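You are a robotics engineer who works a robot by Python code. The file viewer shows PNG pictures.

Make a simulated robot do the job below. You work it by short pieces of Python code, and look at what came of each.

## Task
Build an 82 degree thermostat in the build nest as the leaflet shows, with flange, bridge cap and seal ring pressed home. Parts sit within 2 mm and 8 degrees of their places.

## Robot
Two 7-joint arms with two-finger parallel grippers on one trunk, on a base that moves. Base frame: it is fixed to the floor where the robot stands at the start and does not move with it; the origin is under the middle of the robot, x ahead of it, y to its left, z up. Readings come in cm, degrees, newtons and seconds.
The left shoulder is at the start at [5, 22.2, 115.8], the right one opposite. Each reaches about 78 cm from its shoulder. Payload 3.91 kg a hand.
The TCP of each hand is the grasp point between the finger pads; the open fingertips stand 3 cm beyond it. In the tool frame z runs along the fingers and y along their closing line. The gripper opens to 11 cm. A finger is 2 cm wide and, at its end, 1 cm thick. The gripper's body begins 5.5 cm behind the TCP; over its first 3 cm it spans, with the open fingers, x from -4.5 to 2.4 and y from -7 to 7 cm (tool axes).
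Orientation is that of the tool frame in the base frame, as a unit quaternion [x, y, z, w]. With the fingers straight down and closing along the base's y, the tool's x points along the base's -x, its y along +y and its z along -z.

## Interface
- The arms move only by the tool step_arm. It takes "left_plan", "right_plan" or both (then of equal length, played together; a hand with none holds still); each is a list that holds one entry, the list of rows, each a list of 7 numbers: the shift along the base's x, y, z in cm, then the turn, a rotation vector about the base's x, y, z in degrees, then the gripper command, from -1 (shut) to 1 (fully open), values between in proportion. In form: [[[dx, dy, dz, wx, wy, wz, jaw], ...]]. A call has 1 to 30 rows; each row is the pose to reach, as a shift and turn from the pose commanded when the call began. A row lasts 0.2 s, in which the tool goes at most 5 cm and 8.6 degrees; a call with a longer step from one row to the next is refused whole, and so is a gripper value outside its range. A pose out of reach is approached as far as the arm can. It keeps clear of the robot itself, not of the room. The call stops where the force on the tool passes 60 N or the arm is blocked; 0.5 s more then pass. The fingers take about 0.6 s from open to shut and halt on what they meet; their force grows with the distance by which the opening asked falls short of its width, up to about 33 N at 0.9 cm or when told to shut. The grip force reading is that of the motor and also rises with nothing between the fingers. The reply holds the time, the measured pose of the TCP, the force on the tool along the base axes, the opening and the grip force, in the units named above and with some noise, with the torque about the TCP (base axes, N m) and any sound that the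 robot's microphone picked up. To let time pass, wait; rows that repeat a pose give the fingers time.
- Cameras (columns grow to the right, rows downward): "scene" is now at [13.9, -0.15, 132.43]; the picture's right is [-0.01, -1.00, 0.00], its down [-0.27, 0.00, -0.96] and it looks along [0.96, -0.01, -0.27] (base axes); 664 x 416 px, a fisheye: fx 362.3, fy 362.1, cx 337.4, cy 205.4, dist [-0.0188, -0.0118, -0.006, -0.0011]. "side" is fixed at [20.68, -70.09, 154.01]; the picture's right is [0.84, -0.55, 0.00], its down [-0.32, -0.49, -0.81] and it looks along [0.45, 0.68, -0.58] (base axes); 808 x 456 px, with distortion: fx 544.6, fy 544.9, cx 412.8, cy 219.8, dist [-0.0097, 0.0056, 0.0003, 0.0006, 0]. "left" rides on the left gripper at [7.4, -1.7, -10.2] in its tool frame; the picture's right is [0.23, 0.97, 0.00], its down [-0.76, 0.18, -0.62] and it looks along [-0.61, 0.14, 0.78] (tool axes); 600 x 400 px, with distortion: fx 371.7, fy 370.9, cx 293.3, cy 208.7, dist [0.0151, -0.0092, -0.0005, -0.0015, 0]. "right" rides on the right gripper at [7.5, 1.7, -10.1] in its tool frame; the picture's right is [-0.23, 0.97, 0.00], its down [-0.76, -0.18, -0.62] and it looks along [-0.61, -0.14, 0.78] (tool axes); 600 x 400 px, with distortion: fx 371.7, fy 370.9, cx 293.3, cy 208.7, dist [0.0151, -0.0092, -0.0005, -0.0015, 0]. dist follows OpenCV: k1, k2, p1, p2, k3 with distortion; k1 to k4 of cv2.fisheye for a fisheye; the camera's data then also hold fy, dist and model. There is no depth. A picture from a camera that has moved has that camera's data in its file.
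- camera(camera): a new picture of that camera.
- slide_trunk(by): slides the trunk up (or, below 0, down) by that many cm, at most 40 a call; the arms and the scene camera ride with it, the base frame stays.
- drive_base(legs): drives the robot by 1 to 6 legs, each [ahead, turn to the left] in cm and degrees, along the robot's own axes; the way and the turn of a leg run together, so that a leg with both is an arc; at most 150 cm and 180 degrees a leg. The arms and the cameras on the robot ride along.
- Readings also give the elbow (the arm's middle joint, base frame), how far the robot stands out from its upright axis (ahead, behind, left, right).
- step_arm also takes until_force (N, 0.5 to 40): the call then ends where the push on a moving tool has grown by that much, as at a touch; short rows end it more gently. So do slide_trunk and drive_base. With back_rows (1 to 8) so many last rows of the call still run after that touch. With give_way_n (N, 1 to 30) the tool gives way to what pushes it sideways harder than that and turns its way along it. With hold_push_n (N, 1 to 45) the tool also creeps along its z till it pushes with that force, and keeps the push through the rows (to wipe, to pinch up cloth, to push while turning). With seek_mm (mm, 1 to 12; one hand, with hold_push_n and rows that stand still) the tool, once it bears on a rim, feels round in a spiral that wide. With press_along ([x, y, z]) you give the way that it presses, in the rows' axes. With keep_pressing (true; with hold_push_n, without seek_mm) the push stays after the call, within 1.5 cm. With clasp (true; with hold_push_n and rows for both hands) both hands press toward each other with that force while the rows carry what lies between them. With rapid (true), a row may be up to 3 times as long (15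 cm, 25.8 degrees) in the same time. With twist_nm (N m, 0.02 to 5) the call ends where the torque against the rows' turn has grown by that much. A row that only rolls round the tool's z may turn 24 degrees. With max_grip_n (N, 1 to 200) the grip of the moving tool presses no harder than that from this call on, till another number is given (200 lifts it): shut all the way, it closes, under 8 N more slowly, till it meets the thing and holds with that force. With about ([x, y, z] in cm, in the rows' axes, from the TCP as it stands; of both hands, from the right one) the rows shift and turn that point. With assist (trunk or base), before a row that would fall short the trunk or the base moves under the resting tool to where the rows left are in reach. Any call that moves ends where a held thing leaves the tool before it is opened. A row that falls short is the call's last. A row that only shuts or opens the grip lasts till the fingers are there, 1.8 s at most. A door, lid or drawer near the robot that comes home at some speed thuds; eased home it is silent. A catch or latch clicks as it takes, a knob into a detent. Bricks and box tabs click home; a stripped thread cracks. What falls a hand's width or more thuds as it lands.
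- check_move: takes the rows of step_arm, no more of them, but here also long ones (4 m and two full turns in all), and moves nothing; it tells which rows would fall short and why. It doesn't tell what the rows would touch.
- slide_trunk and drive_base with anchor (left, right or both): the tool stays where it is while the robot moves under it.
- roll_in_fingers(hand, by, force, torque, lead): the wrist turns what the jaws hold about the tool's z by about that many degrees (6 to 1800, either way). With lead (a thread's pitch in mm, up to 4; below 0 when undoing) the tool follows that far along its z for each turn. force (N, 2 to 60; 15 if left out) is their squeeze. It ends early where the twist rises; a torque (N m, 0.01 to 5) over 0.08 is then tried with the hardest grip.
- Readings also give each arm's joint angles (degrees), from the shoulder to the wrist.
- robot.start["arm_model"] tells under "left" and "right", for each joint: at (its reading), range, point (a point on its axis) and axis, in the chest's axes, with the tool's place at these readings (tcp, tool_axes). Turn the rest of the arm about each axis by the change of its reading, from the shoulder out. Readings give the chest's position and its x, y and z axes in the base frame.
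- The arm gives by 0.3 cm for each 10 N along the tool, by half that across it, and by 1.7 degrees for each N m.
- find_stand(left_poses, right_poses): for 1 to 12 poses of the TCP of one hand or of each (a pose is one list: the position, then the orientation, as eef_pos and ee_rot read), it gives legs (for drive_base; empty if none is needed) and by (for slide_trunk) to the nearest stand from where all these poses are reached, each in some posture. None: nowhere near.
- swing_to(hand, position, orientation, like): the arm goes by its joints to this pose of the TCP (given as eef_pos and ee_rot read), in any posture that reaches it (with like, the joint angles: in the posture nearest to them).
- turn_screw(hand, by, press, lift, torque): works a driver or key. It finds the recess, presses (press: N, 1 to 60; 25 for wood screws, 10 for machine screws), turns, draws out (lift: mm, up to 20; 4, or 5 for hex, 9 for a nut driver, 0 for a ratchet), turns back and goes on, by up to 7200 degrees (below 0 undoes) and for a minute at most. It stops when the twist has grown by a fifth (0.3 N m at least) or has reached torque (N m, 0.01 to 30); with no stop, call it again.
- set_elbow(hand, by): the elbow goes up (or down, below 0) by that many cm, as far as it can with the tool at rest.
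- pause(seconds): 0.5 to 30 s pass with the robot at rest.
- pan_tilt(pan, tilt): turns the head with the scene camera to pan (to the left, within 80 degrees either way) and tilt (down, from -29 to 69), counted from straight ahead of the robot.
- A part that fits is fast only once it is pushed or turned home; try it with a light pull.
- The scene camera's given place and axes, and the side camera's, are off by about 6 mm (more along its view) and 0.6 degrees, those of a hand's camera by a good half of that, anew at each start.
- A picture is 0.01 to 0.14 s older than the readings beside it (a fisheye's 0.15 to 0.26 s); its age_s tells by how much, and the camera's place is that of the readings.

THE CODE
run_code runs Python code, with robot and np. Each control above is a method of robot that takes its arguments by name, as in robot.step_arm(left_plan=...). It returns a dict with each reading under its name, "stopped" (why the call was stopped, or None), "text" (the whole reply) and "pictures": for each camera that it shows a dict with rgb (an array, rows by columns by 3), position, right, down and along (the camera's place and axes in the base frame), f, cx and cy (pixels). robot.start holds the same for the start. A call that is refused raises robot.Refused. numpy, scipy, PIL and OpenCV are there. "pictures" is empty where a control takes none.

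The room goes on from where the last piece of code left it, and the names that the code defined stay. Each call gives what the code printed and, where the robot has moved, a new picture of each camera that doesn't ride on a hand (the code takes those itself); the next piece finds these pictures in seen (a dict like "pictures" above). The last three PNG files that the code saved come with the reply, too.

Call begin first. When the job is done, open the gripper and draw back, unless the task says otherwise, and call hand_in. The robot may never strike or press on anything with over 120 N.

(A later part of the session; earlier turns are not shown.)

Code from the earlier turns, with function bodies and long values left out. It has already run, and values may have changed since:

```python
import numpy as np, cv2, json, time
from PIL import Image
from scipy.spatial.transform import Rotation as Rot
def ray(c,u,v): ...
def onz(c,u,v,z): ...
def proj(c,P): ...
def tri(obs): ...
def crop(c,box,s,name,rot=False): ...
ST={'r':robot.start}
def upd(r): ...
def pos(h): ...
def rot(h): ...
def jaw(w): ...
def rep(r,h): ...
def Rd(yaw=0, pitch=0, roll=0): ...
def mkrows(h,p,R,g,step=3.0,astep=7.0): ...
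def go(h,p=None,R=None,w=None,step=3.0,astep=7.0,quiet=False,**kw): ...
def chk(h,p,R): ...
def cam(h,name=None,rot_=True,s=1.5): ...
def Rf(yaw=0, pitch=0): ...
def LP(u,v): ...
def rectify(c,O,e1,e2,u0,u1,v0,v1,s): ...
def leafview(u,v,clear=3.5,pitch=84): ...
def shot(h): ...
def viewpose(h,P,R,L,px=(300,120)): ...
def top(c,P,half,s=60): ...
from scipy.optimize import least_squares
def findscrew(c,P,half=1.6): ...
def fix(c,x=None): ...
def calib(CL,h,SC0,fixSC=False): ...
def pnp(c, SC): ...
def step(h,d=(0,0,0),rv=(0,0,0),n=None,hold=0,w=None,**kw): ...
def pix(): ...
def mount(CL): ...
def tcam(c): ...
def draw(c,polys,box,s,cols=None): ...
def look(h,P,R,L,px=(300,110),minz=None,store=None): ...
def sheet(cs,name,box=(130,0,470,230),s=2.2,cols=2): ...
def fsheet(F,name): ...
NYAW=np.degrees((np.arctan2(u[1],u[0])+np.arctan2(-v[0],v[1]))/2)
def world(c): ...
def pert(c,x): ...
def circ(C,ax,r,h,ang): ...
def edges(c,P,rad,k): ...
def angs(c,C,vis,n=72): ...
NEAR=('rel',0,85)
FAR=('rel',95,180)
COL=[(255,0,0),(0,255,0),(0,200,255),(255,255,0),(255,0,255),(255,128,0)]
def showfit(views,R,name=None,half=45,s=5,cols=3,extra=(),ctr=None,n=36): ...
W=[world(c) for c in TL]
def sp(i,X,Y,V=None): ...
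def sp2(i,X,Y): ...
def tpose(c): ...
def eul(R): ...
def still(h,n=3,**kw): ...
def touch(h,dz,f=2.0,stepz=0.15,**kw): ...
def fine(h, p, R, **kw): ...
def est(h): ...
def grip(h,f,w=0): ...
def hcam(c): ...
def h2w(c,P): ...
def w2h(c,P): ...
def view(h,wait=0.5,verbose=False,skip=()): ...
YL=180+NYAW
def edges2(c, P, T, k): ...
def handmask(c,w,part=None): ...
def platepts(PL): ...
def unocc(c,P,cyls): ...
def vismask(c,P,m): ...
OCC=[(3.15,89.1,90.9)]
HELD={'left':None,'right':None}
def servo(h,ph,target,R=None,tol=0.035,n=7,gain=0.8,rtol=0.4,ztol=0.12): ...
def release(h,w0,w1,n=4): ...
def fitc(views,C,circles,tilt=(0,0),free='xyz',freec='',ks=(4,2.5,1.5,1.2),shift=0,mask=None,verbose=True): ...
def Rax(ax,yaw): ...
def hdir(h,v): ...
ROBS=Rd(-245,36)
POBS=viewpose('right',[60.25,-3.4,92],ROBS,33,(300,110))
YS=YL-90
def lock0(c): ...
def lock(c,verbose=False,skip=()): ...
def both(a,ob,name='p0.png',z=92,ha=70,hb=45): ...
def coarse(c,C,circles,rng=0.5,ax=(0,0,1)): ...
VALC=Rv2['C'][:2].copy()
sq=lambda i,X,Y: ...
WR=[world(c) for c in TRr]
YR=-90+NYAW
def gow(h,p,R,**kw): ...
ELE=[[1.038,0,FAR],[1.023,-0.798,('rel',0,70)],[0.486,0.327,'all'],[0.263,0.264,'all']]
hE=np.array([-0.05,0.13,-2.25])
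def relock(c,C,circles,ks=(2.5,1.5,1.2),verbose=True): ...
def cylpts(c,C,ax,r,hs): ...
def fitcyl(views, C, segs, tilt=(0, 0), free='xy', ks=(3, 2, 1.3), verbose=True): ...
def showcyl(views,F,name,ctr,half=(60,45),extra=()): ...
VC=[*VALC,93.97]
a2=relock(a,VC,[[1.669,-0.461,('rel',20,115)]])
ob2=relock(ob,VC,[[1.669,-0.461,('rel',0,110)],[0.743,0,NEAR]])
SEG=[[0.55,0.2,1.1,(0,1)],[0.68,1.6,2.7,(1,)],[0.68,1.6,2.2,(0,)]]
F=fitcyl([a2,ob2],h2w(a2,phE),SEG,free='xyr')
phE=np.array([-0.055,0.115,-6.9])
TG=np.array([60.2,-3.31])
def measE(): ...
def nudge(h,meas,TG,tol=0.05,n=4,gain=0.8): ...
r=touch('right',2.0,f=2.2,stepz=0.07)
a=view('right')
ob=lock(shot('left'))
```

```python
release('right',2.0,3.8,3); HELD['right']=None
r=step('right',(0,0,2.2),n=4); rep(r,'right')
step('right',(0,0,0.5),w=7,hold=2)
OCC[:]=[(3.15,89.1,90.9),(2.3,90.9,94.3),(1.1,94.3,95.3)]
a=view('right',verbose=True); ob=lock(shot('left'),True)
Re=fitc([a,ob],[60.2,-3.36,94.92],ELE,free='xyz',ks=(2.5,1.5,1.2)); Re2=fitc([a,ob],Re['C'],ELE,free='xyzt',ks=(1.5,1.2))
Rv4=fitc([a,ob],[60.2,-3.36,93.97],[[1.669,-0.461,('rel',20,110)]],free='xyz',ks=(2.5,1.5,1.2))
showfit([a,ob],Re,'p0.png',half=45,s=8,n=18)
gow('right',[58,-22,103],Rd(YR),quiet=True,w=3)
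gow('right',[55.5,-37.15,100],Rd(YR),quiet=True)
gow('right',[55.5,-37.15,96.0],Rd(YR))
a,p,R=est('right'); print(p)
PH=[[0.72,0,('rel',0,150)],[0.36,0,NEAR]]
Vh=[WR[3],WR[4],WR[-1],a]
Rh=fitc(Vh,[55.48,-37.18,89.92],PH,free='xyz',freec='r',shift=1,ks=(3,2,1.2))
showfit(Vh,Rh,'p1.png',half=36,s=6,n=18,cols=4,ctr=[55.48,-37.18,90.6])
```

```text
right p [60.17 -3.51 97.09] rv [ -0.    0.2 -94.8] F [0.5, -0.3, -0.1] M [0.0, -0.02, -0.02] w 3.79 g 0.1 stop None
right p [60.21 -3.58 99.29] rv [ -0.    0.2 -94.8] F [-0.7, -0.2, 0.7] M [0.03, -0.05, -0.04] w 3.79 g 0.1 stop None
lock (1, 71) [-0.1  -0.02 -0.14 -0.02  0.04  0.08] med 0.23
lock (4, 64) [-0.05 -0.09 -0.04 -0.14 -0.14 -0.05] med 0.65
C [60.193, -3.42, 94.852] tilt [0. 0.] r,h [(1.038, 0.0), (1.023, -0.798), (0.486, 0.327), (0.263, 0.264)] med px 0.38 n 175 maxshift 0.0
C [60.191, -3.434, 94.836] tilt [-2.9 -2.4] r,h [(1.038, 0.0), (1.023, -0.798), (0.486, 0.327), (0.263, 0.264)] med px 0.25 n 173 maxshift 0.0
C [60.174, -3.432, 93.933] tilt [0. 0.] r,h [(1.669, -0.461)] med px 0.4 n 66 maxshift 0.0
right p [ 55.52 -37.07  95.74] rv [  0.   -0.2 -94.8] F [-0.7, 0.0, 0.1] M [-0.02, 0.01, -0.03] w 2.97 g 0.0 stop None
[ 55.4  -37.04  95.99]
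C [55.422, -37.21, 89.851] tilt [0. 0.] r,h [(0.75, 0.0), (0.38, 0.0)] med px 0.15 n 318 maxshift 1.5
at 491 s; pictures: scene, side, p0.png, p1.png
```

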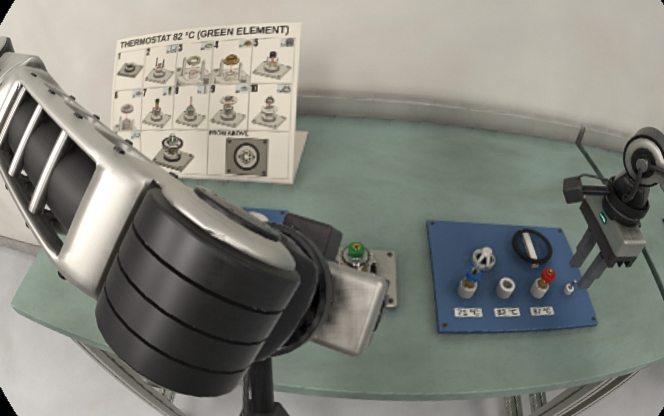

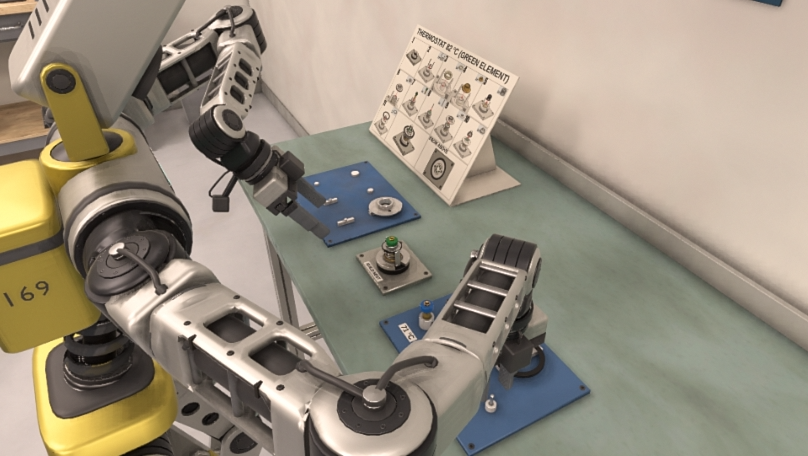

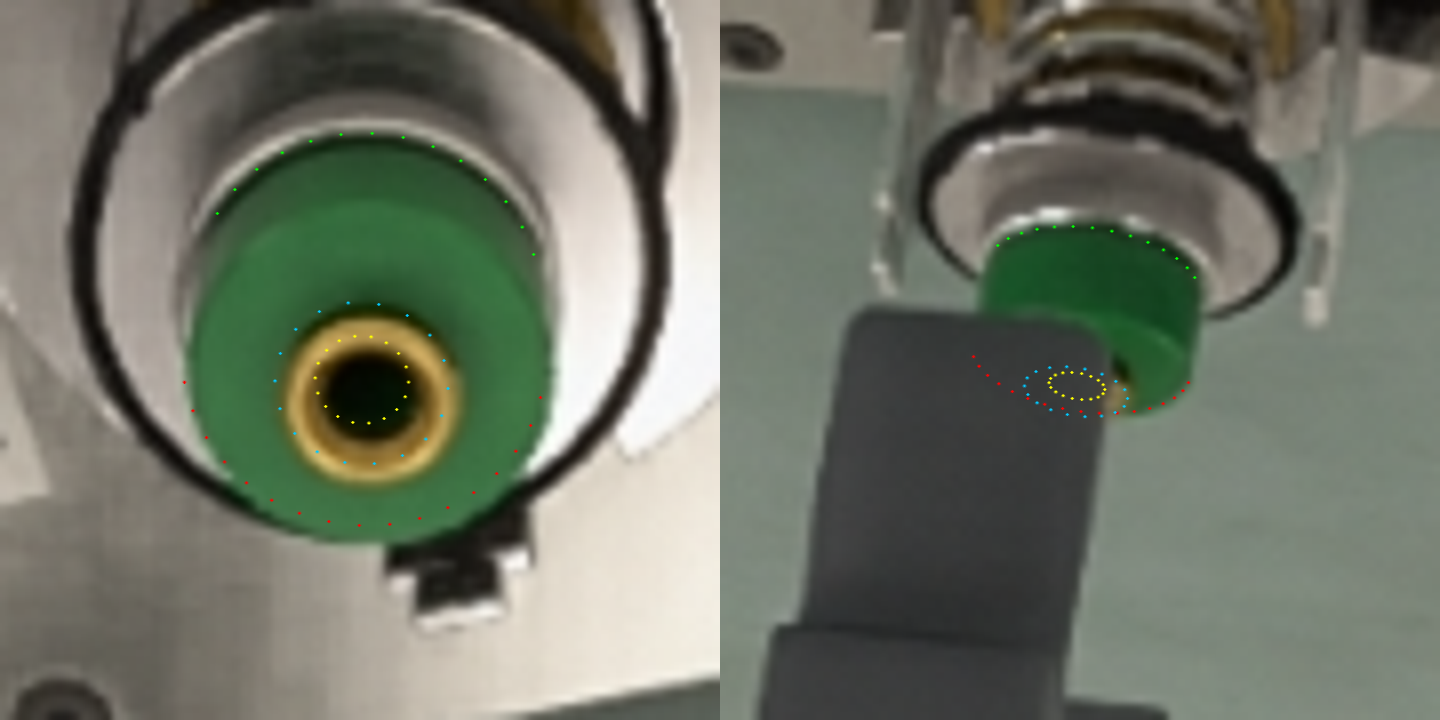

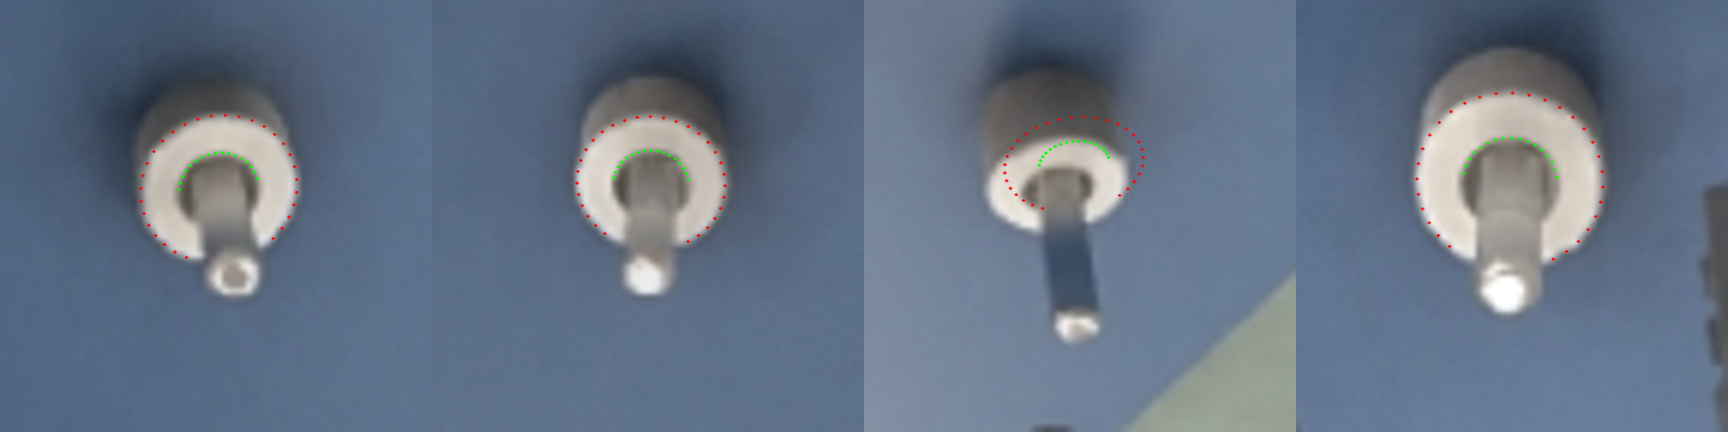

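```python
ob=lock(shot('left'),True)
Ve=[ob]
Re=fitc([ob],[60.2,-3.4,94.9],ELE,free='xy',ks=(2.5,1.5,1.2))
im1=showfit([ob],Re,None,half=36,s=6,n=18)
Vh2=[]
for c in Vh:
    C0=np.array([55.42,-37.21,89.9]); Cc=coarse(c,C0,[[0.75,0,('rel',0,150)],[0.38,0,NEAR]],0.48)
    F=fitc([c],Cc,[[0.75,0,('rel',0,150)],[0.38,0,NEAR]],free='xy',ks=(1.5,1.2),verbose=False)
    d=dict(c); d['position']=c['position']-(F['C']-C0); Vh2.append(d); print(F['C']-C0)
Fp=fitcyl(Vh2,C0,[[0.24,0.5,1.75,(0,1,2,3)]],free='xytr',ks=(2,1.5,1.2))
ims=[im1]
for c in Vh2:
    u,v=np.round(proj(c,C0+[0,0,0.8])[0]).astype(int)
    ims.append(draw(c,[cylpts(c,Fp['C'],Fp['ax'],Fp['r'][0],np.linspace(0.3,1.9,8))[0],circ(Fp['C'],Fp['ax'],0.2,2.0,np.arange(0,360,30))[0]],(u-27,v-36,u+27,v+36),6,COL))
Image.fromarray(np.hstack(ims)).save('p0.png')
```

```text
lock (4, 62) [-0.05 -0.09 -0.04 -0.14 -0.13 -0.05] med 0.59
C [60.093, -3.38, 94.9] tilt [0. 0.] r,h [(1.038, 0.0), (1.023, -0.798), (0.486, 0.327), (0.263, 0.264)] med px 0.28 n 178 maxshift 0.0
[-0.07  0.03  0.  ]
[0.1  0.01 0.  ]
[-0.24  0.02  0.  ]
[-0.03  0.02  0.  ]
cyl [55.43, -37.196, 89.9] tilt [ 0.4 -1.3] r [0.25] med 0.16 [20, 16, 23, 16]
at 491 s; pictures: p0.png
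```

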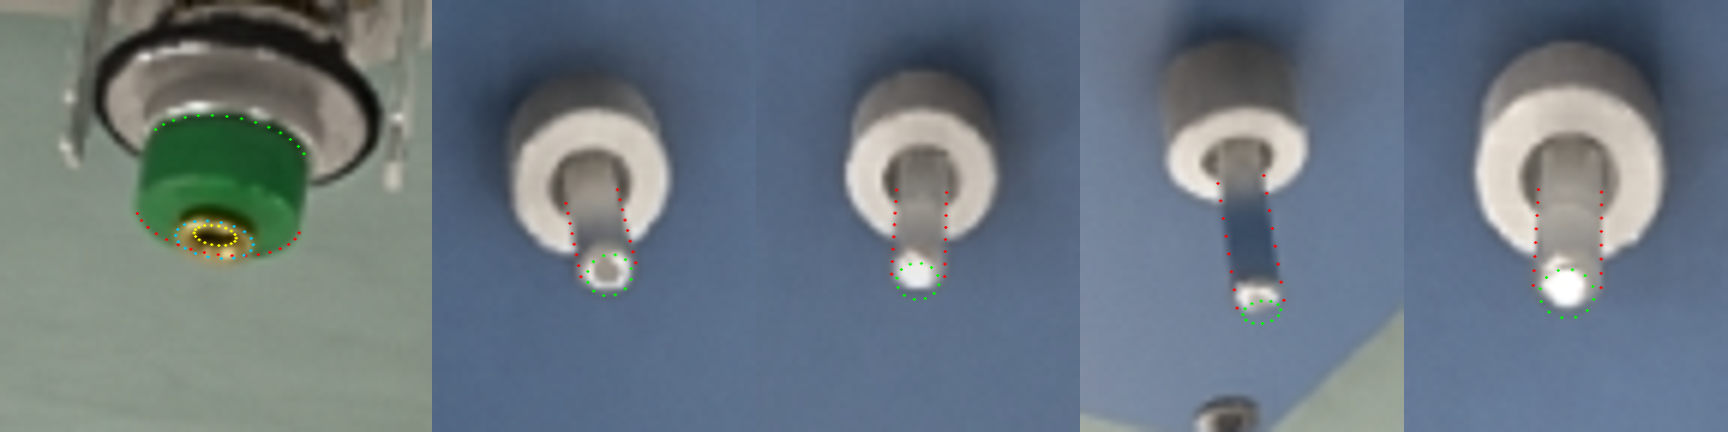

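```python
PHC=[[0.75,0,('rel',0,140)],[0.38,0,NEAR]]
def holder():
    a,p,R=est('right'); t=hcam(a)
    H=fitc([t],coarse(t,[0,0.12,89.9-p[2]],PHC,0.36),PHC,free='xy',ks=(1.5,1.2)); return a,t,H,p
a,t,H,p=holder()
d=H['C']-[0,0.12,-4.05]
r=step('right',hdir('right',d),n=7,until_force=2.5,w=2.2); rep(r,'right')
for i in range(4):
    a,t,H,p=holder(); e=H['C'][:2]-[0,0.125]
    if abs(e[1])<0.04 and abs(e[0])<0.15: break
    step('right',hdir('right',[*(e*0.8),0]),n=1,hold=1)
grip('right',10)
a0,t,H,p0=holder()
r=step('right',(0,0,1.5),n=8,until_force=5); rep(r,'right'); r=step('right',(0,0,6)); rep(r,'right')
upd(robot.pause(seconds=0.5)); a=shot('right'); t=hcam(a)
hP=np.array([H['C'][0],H['C'][1],88.9-p0[2]]); print(hP)
Fp=fitcyl([t],hP,[[0.25,0.25,1.3,(0,)]],free='xy',ks=(2,1.5,1.2))
u,v=np.round(proj(t,hP+[0,0,1])[0]).astype(int)
Image.fromarray(draw(t,[circ(hP,[0,0,1],0.25,h,np.arange(0,360,30))[0] for h in(0.05,2.8)],(u-45,v-45,u+45,v+45),8,COL)).save('p0.png')
```

```text
C [0.173, 0.043, -6.112] tilt [0. 0.] r,h [(0.75, 0.0), (0.38, 0.0)] med px 0.1 n 90 maxshift 0.0
right p [ 55.45 -37.25  93.72] rv [ -0.    0.2 -94.6] F [-0.4, -0.5, -0.4] M [0.01, 0.0, 0.02] w 2.25 g 0.1 stop None
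C [0.067, 0.105, -4.059] tilt [0. 0.] r,h [(0.75, 0.0), (0.38, 0.0)] med px 0.16 n 90 maxshift 0.0
right p [ 55.49 -37.22  93.74] rv [  0.1   0.2 -95.1] F [-0.6, -0.1, -0.5] M [-0.02, 0.01, 0.0] w 0.38 g 10.0 stop None
C [-0.279, 0.203, -4.078] tilt [0. 0.] r,h [(0.75, 0.0), (0.38, 0.0)] med px 0.3 n 64 maxshift 0.0
right p [ 55.58 -37.3   95.11] rv [  0.1   0.2 -95.1] F [0.2, 1.0, -0.3] M [-0.01, -0.02, 0.0] w 0.38 g 10.4 stop None
right p [ 55.67 -37.16 101.39] rv [  0.1   0.2 -95.1] F [-0.1, 0.3, -0.3] M [-0.04, 0.0, 0.0] w 0.38 g 9.9 stop None
[-0.28  0.2  -5.08]
numpy/_core/fromnumeric.py:3860: RuntimeWarning: Mean of empty slice.
  return _methods._mean(a, axis=axis, dtype=dtype,
numpy/_core/_methods.py:144: RuntimeWarning: invalid value encountered in scalar divide
  ret = ret.dtype.type(ret / rcount)
cyl [-6.982, 2.547, -5.078] tilt [0. 0.] r [0.25] med nan [0]
at 501 s; pictures: scene, side, p0.png
```

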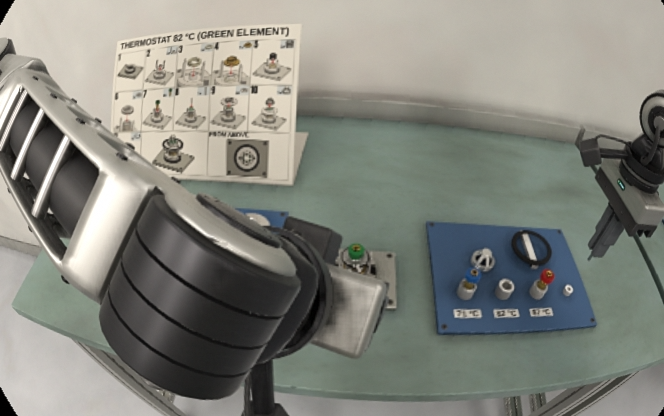

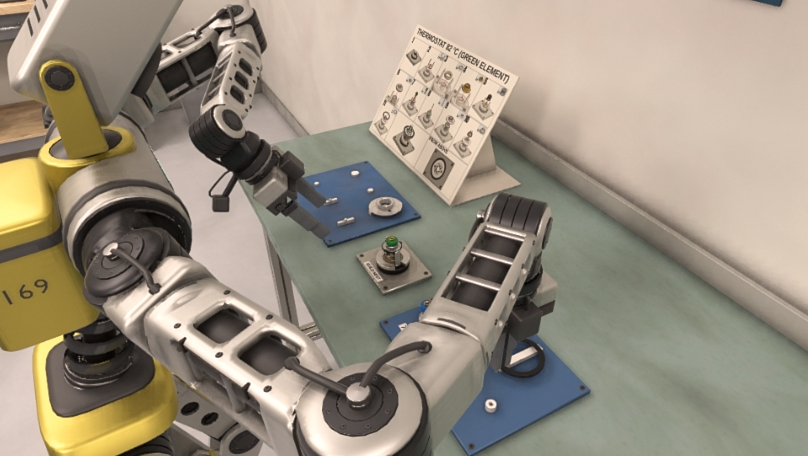

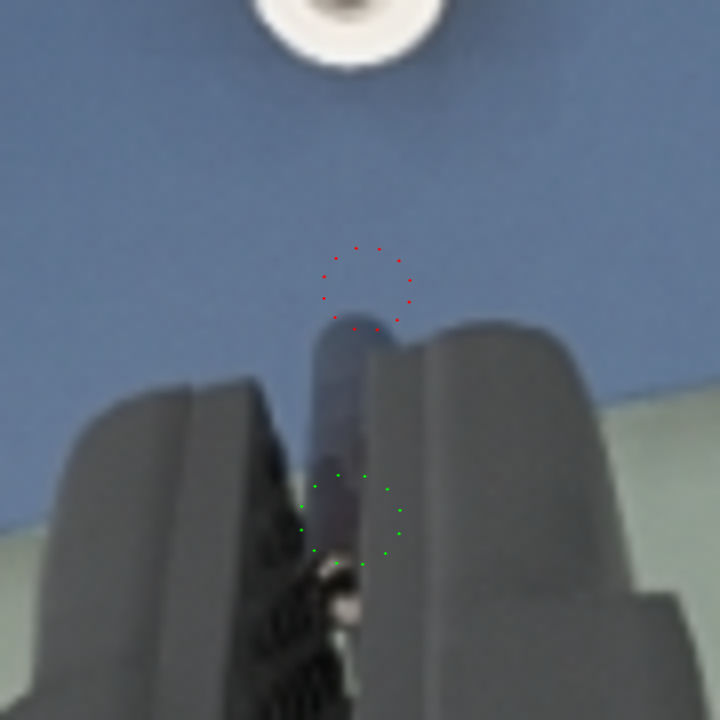

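```python
hP=np.array([0.07,0.125,-5.08])
Ht=fitc([t],hP,[[0.245,0.1,('rel',0,75)]],free='xy',ks=(2,1.5,1.2))
hP=np.array([Ht['C'][0],Ht['C'][1],-5.08]); HELD['right']=(0.3,2.2,5.2)
ELC=np.array([60.2,-3.41,94.95])
gow('right',[59,-15,103],Rd(YR),quiet=True)
gow('right',[60.1,-3.4,102.6],Rd(YR))
a=servo('right',hP,[*ELC[:2],97.2],Rd(YR),n=3,tol=0.1)
ob=lock(shot('left'))
def relock2(c,C,circles,rng=0.24):
    Cc=coarse(c,np.array(C),circles,rng); F=fitc([c],Cc,circles,free='xy',ks=(1.5,1.2),verbose=False)
    d=dict(c); d['position']=c['position']-(F['C']-np.array(C)); print('  relock',c['h'],np.round(F['C']-np.array(C),3)[:2].tolist(),round(F['med'],2),F['n']); return d
ELA=[[1.023,-0.798,('rel',0,70)],[1.0,0.03,('rel',0,70)],[0.486,0.327,('rel',0,110)],[0.263,0.264,('rel',0,110)]]
a2=relock2(a,ELC,ELA); ob2=relock2(ob,ELC,ELE)
P=h2w(a2,hP); print(P)
F=fitcyl([ob2],P,[[0.25,0.25,1.5,(0,)]],free='xy',ks=(2,1.5,1.2))
Rr=dict(C=ELC,ax=np.array([0,0,1.]),circles=ELA)
ex=[circ(P,[0,0,1],0.245,h,np.arange(0,360,30))[0] for h in(0.1,)]+[cylpts(ob2,P,[0,0,1],0.25,np.linspace(0.2,1.6,6))[0]]
im=np.hstack([showfit([a2],Rr,None,half=45,s=8,n=18,ctr=ELC+[0,0,1],extra=ex[:1]),showfit([ob2],Rr,None,half=36,s=10,n=18,ctr=ELC+[0,0,1.5],extra=ex)]); Image.fromarray(im).save('p0.png')
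```

```text
C [0.08, 0.06, -5.08] tilt [0. 0.] r,h [(0.245, 0.1)] med px 0.07 n 30 maxshift 0.0
right p [ 60.05  -3.15 102.1 ] rv [ -0.2  -0.2 -94.6] F [-0.6, -0.5, 0.3] M [0.02, 0.0, 0.0] w 0.38 g 10.1 stop None
  0 (1, 63) err [0.093, -0.073, -0.092] rv [ 0.11 -0.06 -0.13] tcp [ 60.06  -3.24 102.37]
  1 (1, 60) err [-0.007, 0.041, -0.089] rv [ 0.13 -0.1  -0.21] tcp [ 60.16  -3.36 102.37]
  relock right [-0.002, -0.046] 0.45 103
  relock left [-0.209, 0.059] 0.3 187
[60.21 -3.41 97.29]
cyl [62.075, -3.763, 97.289] tilt [0. 0.] r [0.25] med 0.1 [15]
at 506 s; pictures: scene, side, p0.png
```

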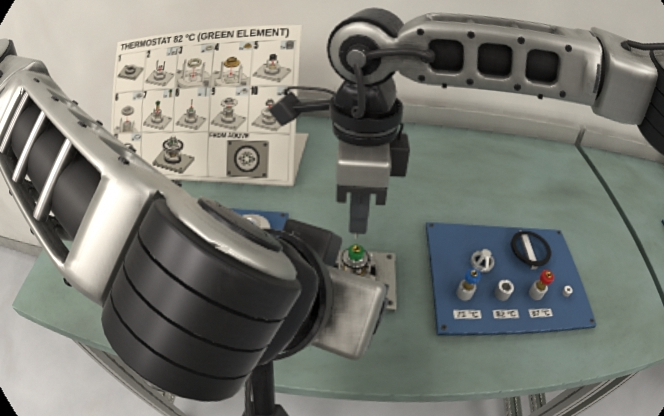

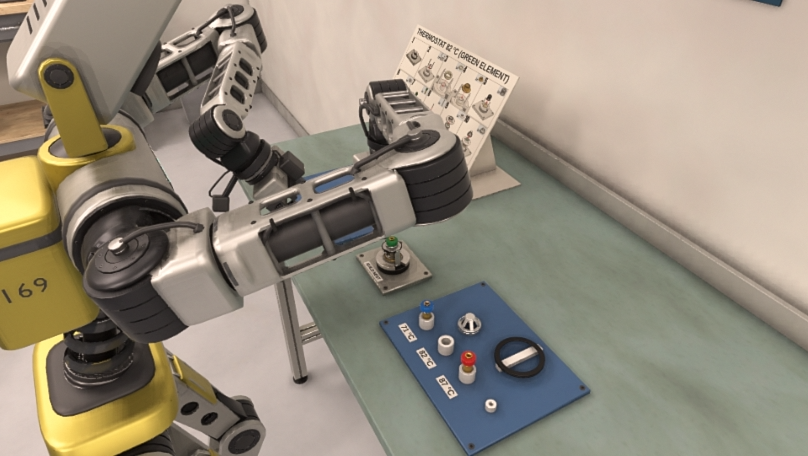

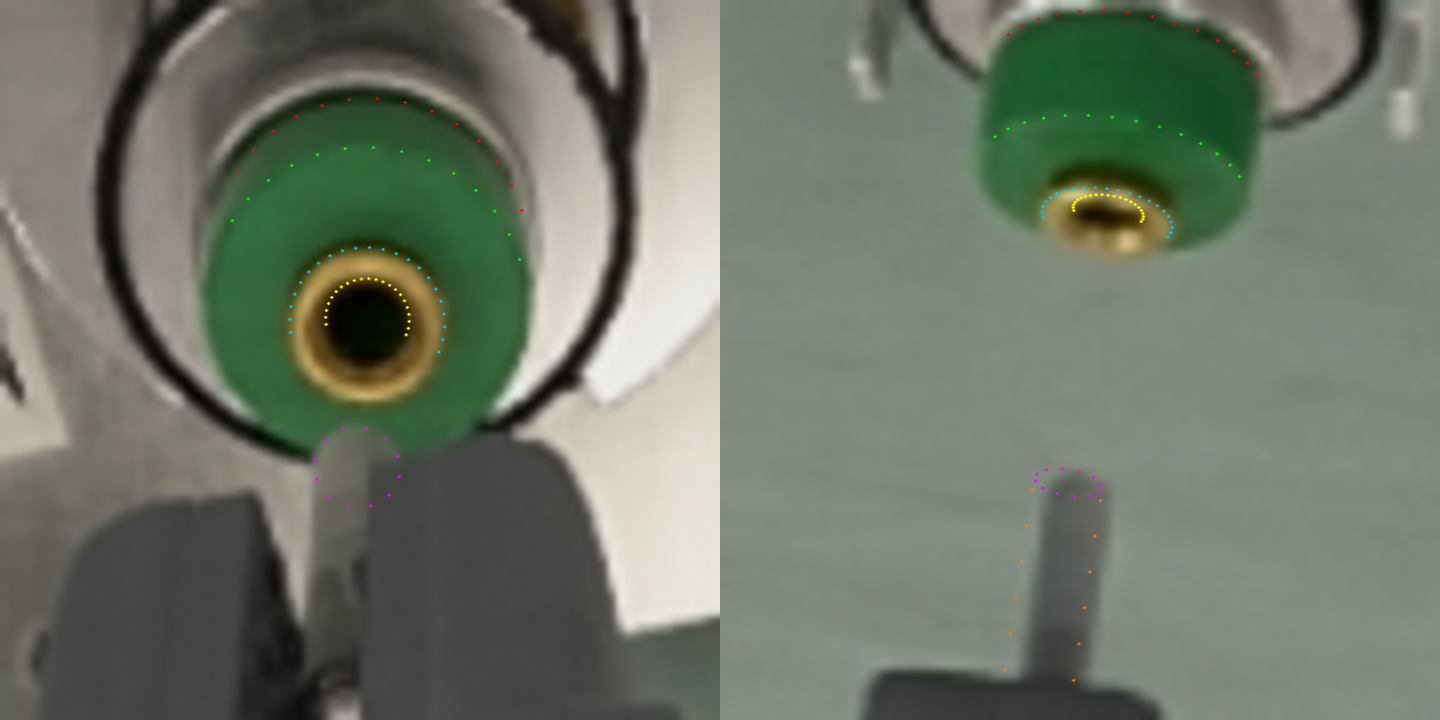

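```python
ELC=np.array([60.2,-3.41,94.85])
obE=relock2(ob,ELC,ELE); OBFIX={k:obE[k] for k in('position','right','down','along')}
def lateral(c,P,r,h0,h1):
    # sideways offset (cm, along the camera's level right) of an upright rod from P, and its lean
    s=np.cross(P-c['position'],[0,0,1]); s/=np.linalg.norm(s); off=0;sl=0; hs=np.linspace(h0,h1,12)
    for k in(2.5,1.5,1.2):
        Q,T=cylpts(c,P+off*s,np.array([0,0,1.])+sl*s,r,hs); e,n,ok=edges2(c,Q,T,k)
        f=lambda x:((proj(c,cylpts(c,P+x[0]*s,np.array([0,0,1.])+x[1]*s,r+x[2],hs)[0])-e)*n).sum(1)[ok]
        off,sl,dr=least_squares(lambda x:np.r_[f(x),x[1]*3,x[2]*5],[off,sl,0],loss='soft_l1',f_scale=0.5).x
    return off,np.degrees(sl),s,int(ok.sum())
ELB=[[1.023,-0.798,('rel',0,70)],[1.0,0.03,('rel',0,70)],[1.669,-0.88-0.461,('rel',20,80)]]
def measP(model=ELA,show=None,h0=0.25,h1=1.5):
    a=view('right'); ob=lock(shot('left'))
    a2=relock2(a,ELC,model,0.16); ob2=relock2(ob,ELC,[[1.023,-0.798,('rel',0,80)],[1.0,0.03,('rel',0,70)],[1.038,0,('rel',80,125)]],0.16)
    P=h2w(a2,hP); off,lean,s,n=lateral(ob2,P,0.25,h0,h1)
    ydir=tpose(a2)[1].apply([1,0,0]); ydir[2]=0
    P2=P+ydir*off/(ydir@s)
    print('  own',np.round(P-[*ELC[:2],0],3).tolist(),'obs off',round(off,3),'lean',round(lean,1),n,'-> both',np.round(P2-[*ELC[:2],0],3).tolist(),'in hand',w2h(a2,P2))
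    if show:
        Rr=dict(C=ELC,ax=np.array([0,0,1.]),circles=ELA)
        ex=[circ(P2,[0,0,1],0.245,0.1,np.arange(0,360,30))[0],cylpts(ob2,P2,[0,0,1],0.25,np.linspace(0.2,1.6,6))[0]]
        im=np.hstack([showfit([a2],Rr,None,half=45,s=8,n=18,ctr=ELC+[0,0,0.6],extra=ex[:1]),showfit([ob2],Rr,None,half=36,s=10,n=18,ctr=ELC+[0,0,1.0],extra=ex)]); Image.fromarray(im).save(show)
    return a2,P2
a,P=measP()
step('right',[*(ELC[:2]-P[:2]),-1.0],n=3,hold=1)
a,P=measP(show='p0.png')
```

```text
relock left [-0.064, 0.048] 0.45 170
  relock right [-0.017, -0.085] 0.39 106
  relock left [-0.095, 0.038] 0.16 69
  own [0.022, 0.051, 97.294] obs off -0.049 lean -0.1 24 -> both [0.026, 0.101, 97.294] in hand [ 0.03  0.06 -5.08]
  relock right [-0.014, -0.077] 0.45 92
  relock left [-0.097, 0.039] 0.18 67
  own [-0.063, -0.052, 96.421] obs off -0.02 lean -1.1 24 -> both [-0.062, -0.032, 96.421] in hand [ 0.06  0.06 -5.08]
at 508 s; pictures: scene, side, p0.png
```

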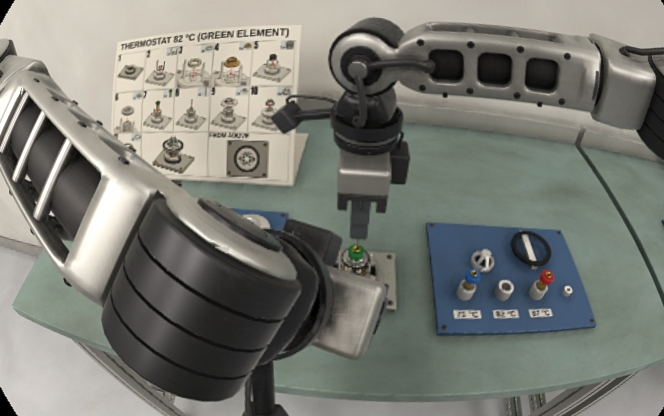

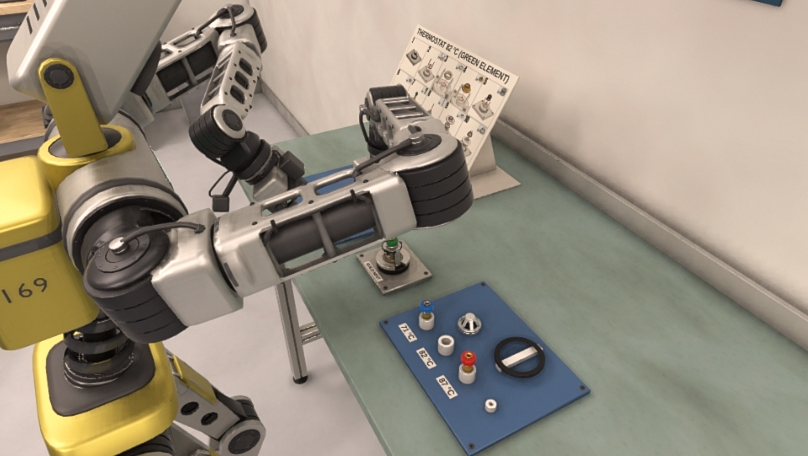

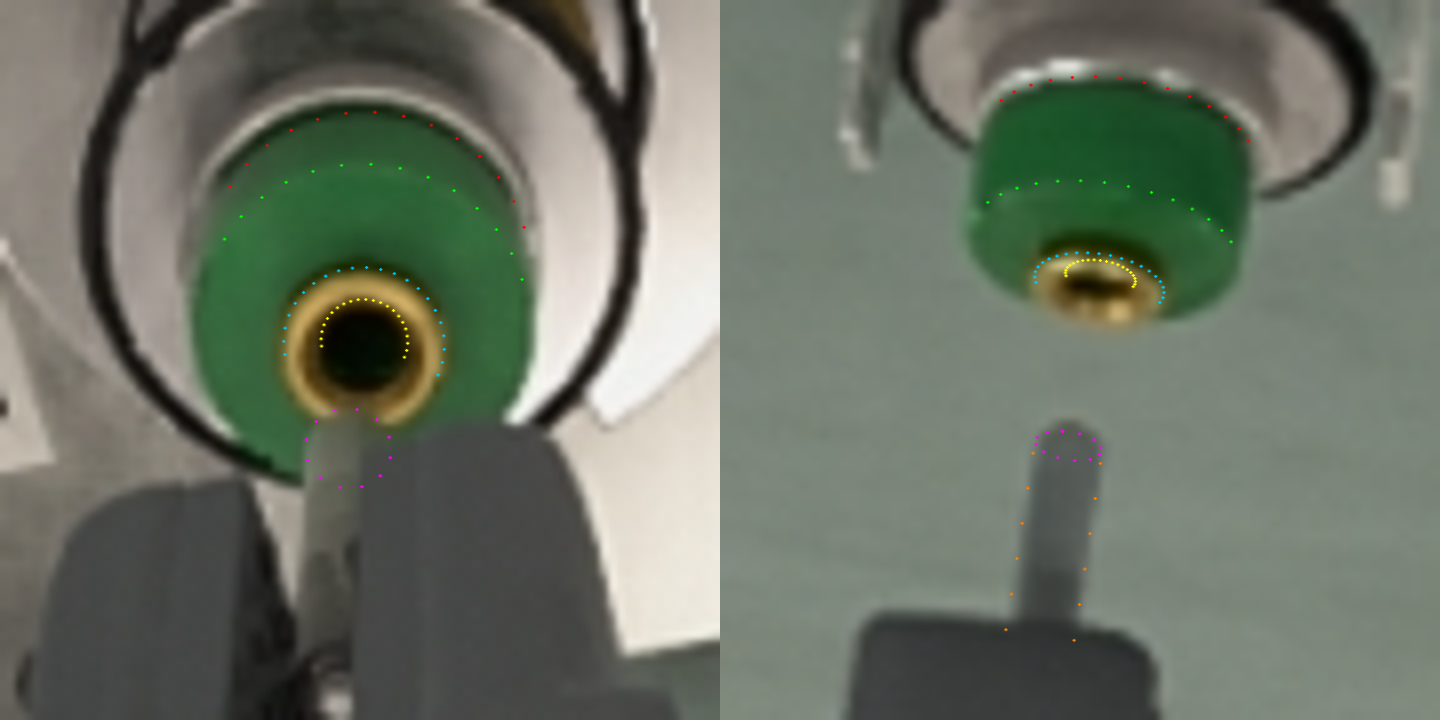

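```python
step('right',[0.05,0.02,-0.8],n=3,hold=1)
a,P=nudge('right',lambda:measP(ELB,h0=0.4),ELC[:2],tol=0.05,n=4)
r=touch('right',1.8,f=2.0,stepz=0.06)
a=view('right'); ob=lock(shot('left')); print(h2w(a,hP)); rep(ST['r'],'right'); both(a,ob,z=95,ha=55,hb=40)
```

```text
relock right [-0.029, 0.017] 0.49 49
  relock left [-0.102, 0.05] 0.19 67
  own [-0.046, -0.102, 95.532] obs off -0.119 lean 0.3 24 -> both [-0.036, 0.018, 95.532] in hand [-0.04  0.06 -5.08]
right p [60.13 -3.45 98.75] rv [ -0.2  -0.2 -94.5] F [0.1, 0.4, 0.4] M [0.02, -0.01, 0.04] w 0.38 g 10.8 stop None
[60.13 -3.54 93.87]
right p [60.13 -3.45 98.76] rv [ -0.2  -0.2 -94.5] F [-0.2, 0.4, 0.6] M [0.01, 0.02, -0.01] w 0.38 g 9.8 stop None
at 516 s; pictures: scene, side, p0.png
```

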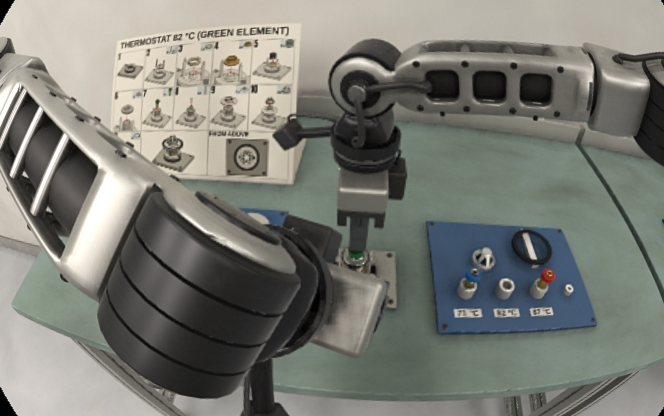

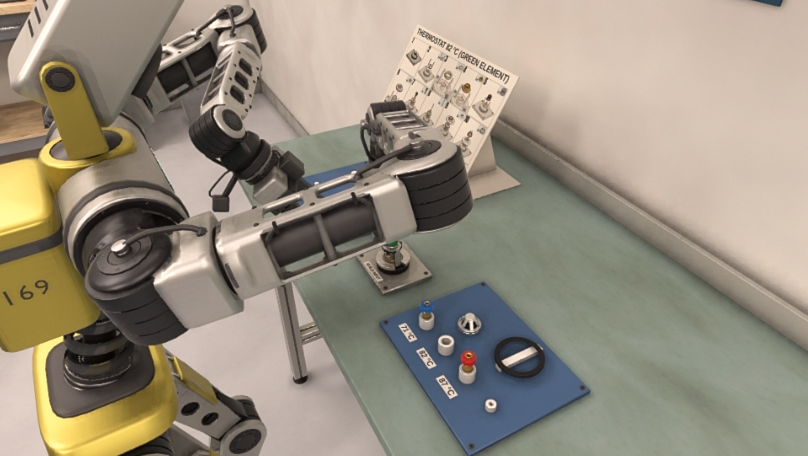

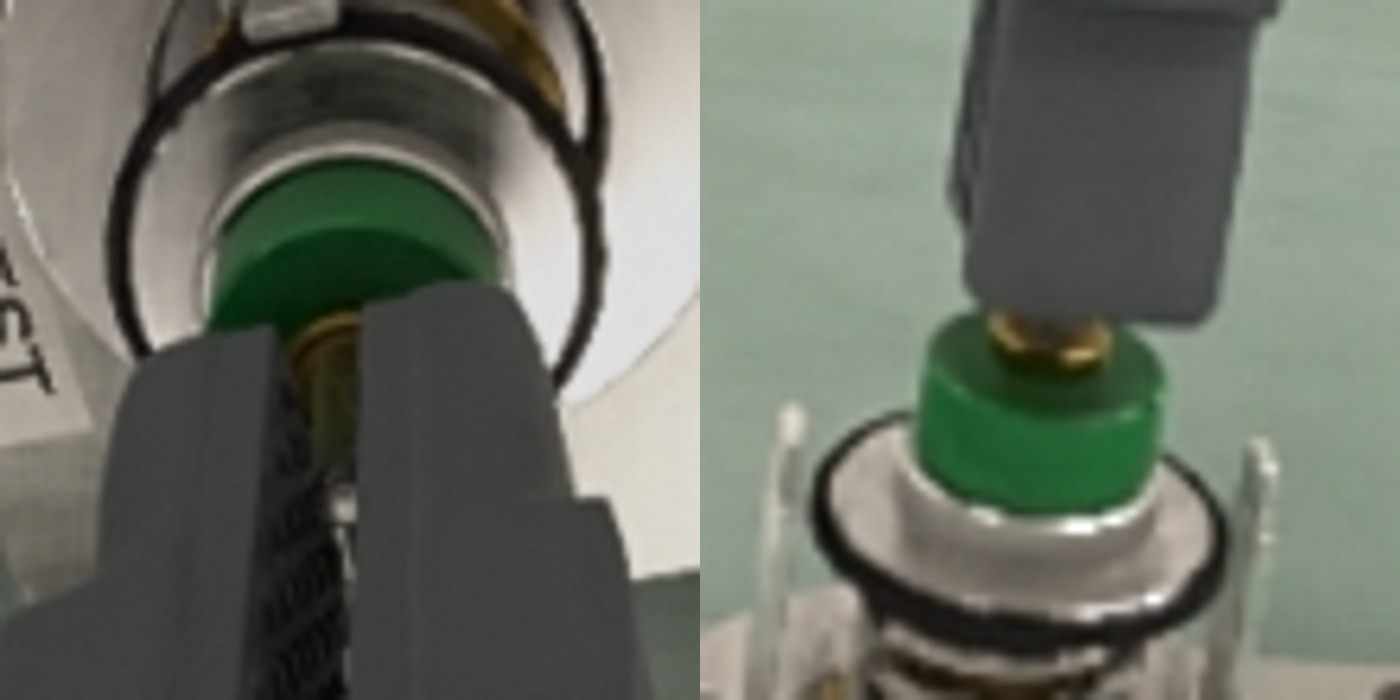

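```python
r=touch('right',0.9,f=2.0,stepz=0.05)
a=view('right'); print(h2w(a,hP))
release('right',0.4,2.5,3); HELD['right']=None
r=step('right',(0,0,2.5),n=4); step('right',(0,0,1),w=8,hold=2); 
a=view('right'); step('right',(0,-8,3)); upd(robot.pause(seconds=0.5)); ob=lock(shot('left')); both(a,ob,z=95,ha=55,hb=40)
```

```text
right p [60.23 -3.49 98.44] rv [ -0.2  -0.2 -94.6] F [-0.8, -0.1, 0.6] M [-0.03, -0.03, -0.04] w 0.38 g 10.2 stop stopped in row 6 (right hand): the force on the tool changed by as much as was asked; the commanded pose now lies on the row's line, as far along as the tool got
[60.17 -3.57 93.54]
right p [60.22 -3.48 98.44] rv [ -0.2  -0.3 -95. ] F [0.3, 0.2, 0.2] M [-0.02, 0.01, 0.0] w 2.52 g 0.1 stop None
at 523 s; pictures: scene, side, p0.png
```

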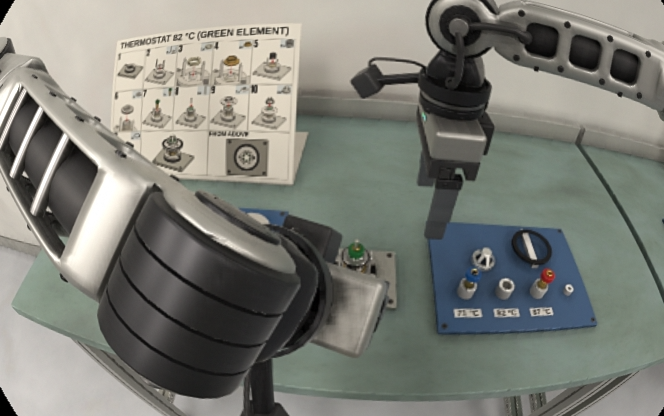

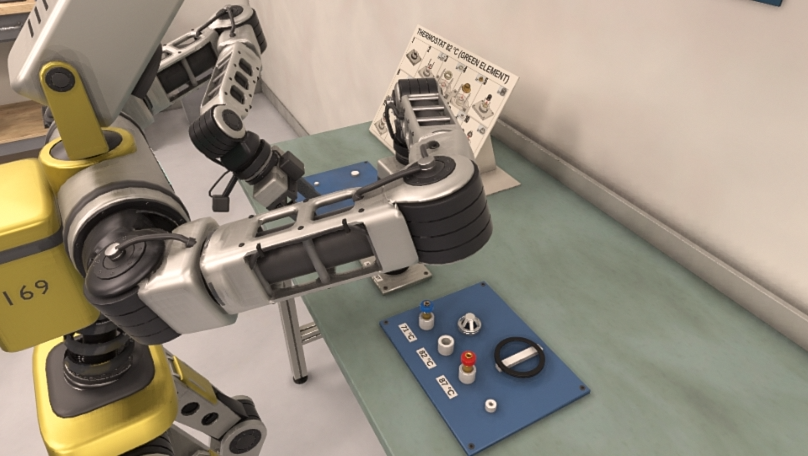

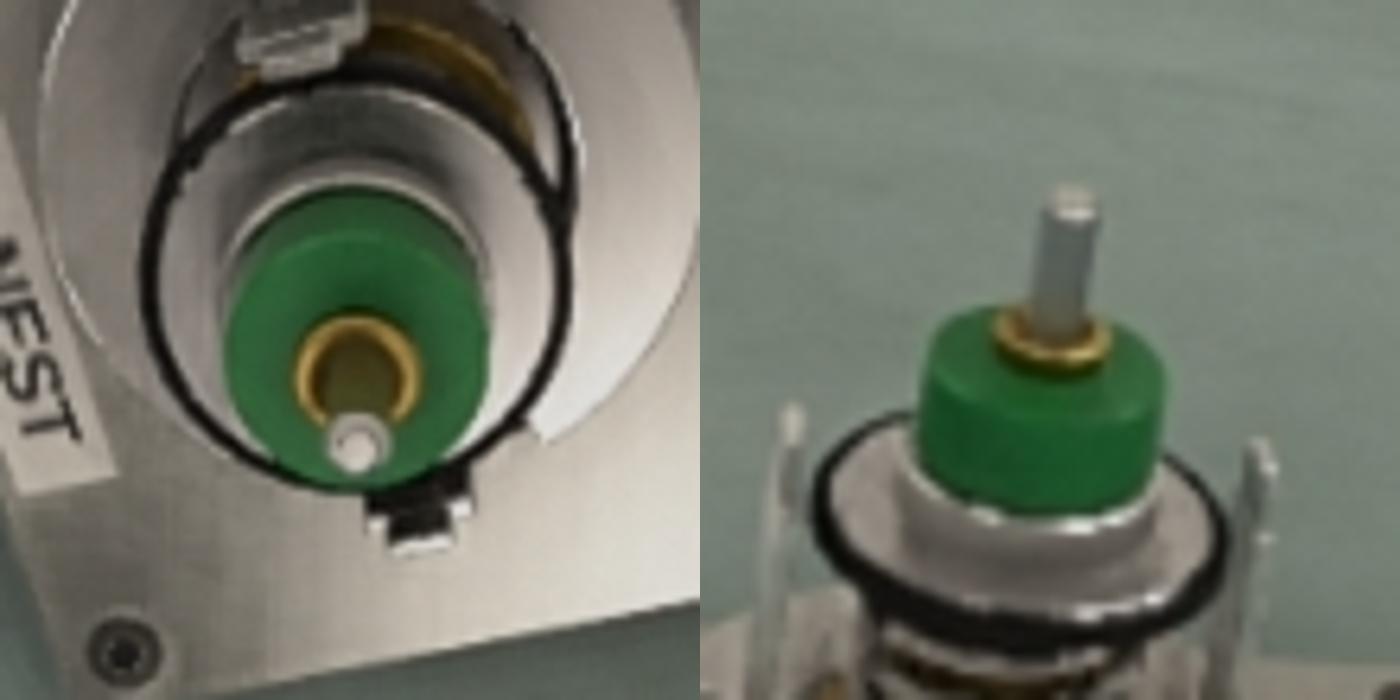

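```python
OCC[:]=[(3.15,89.1,90.9),(2.3,90.9,94.3),(1.1,94.3,95.3),(0.4,95.3,96.5)]
go('right',[60,-26,110],Rd(-150),quiet=True,w=11)
go('right',[60,-28,110],Rd(-240),quiet=True)
go('right',POBS,ROBS,quiet=True); print(ST['r']['right_joint angles'])
go('left',[54,10,106],Rd(30,10),quiet=True,w=9)
go('left',[59,5,103],Rd(YS),quiet=True)
go('left',[60.2,-3.9,101],Rd(YS),quiet=True); T1=view('left',verbose=True)
go('left',[60.2,-3.4,101.5],Rd(YS+45),quiet=True); T3=view('left',verbose=True)
go('left',[60.8,-3.4,101],Rd(YL),quiet=True); T2=view('left',verbose=True)
ob=lock(shot('right'),True)
def tabpolys(C,yaw,rm=2.06,zt=94.25,zs=93.78):
    Rz=Rot.from_euler('z',yaw,degrees=True); out=[]
    for s in(-1,1):
        out.append(Rz.apply([[x,s*(rm+y),zt] for x,y in[(-.25,-.08),(.25,-.08),(.25,.08),(-.25,.08),(-.25,-.08)]])+[*C,0])
        out.append(Rz.apply([[x,s*(rm+y),zs] for x,y in[(-.45,-.08),(.45,-.08),(.45,.08),(-.45,.08),(-.45,-.08)]])+[*C,0])
    return out
def tabsheet(views,C,yaw,name,**k):
    rows=[]
    for s in(-1,1):
        ims=[]
        for c in views:
            u,v=np.round(proj(c,Rot.from_euler('z',yaw,degrees=True).apply([0,s*2.06,94])+[*C,0])[0]).astype(int)
            ims.append(draw(c,tabpolys(C,yaw,**k),(u-18,v-18,u+18,v+18),10))
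        rows.append(np.hstack(ims))
    Image.fromarray(np.vstack(rows)).save(name)
tabsheet([T1,T3,T2,ob],[60.2,-3.38],NYAW,'p0.png')
Vf=[W[0],W[7]]
Rfl=fitc(Vf,[68.58,12.94,90.9],[[1.38,0,FAR],[1.2,0,NEAR],[3.2,-0.95,'all']],free='xyzt',freec='rh',shift=1,ks=(4,3,2,1.2))
showfit(Vf,Rfl,'p1.png',half=80,s=4.5)
```

```text
[101.7, 39.8, -105.7, 68.3, -42.3, 85.5, 88.6]
lock (2, 95) [ 0.07 -0.    0.06  0.09 -0.    0.06] med 0.19
lock (3, 68) [-0.02 -0.06 -0.01 -0.    0.13  0.08] med 0.12
lock (3, 58) [-0.06 -0.03  0.01 -0.01 -0.    0.01] med 0.12
lock (3, 93) [ 0.08  0.07 -0.1   0.16  0.29  0.33] med 0.25
C [68.59, 12.95, 91.048] tilt [0.1 0.2] r,h [(1.343, 0.0), (1.33, -0.017), (3.474, -0.942)] med px 0.13 n 269 maxshift 0.7
at 540 s; pictures: scene, side, p0.png, p1.png
```

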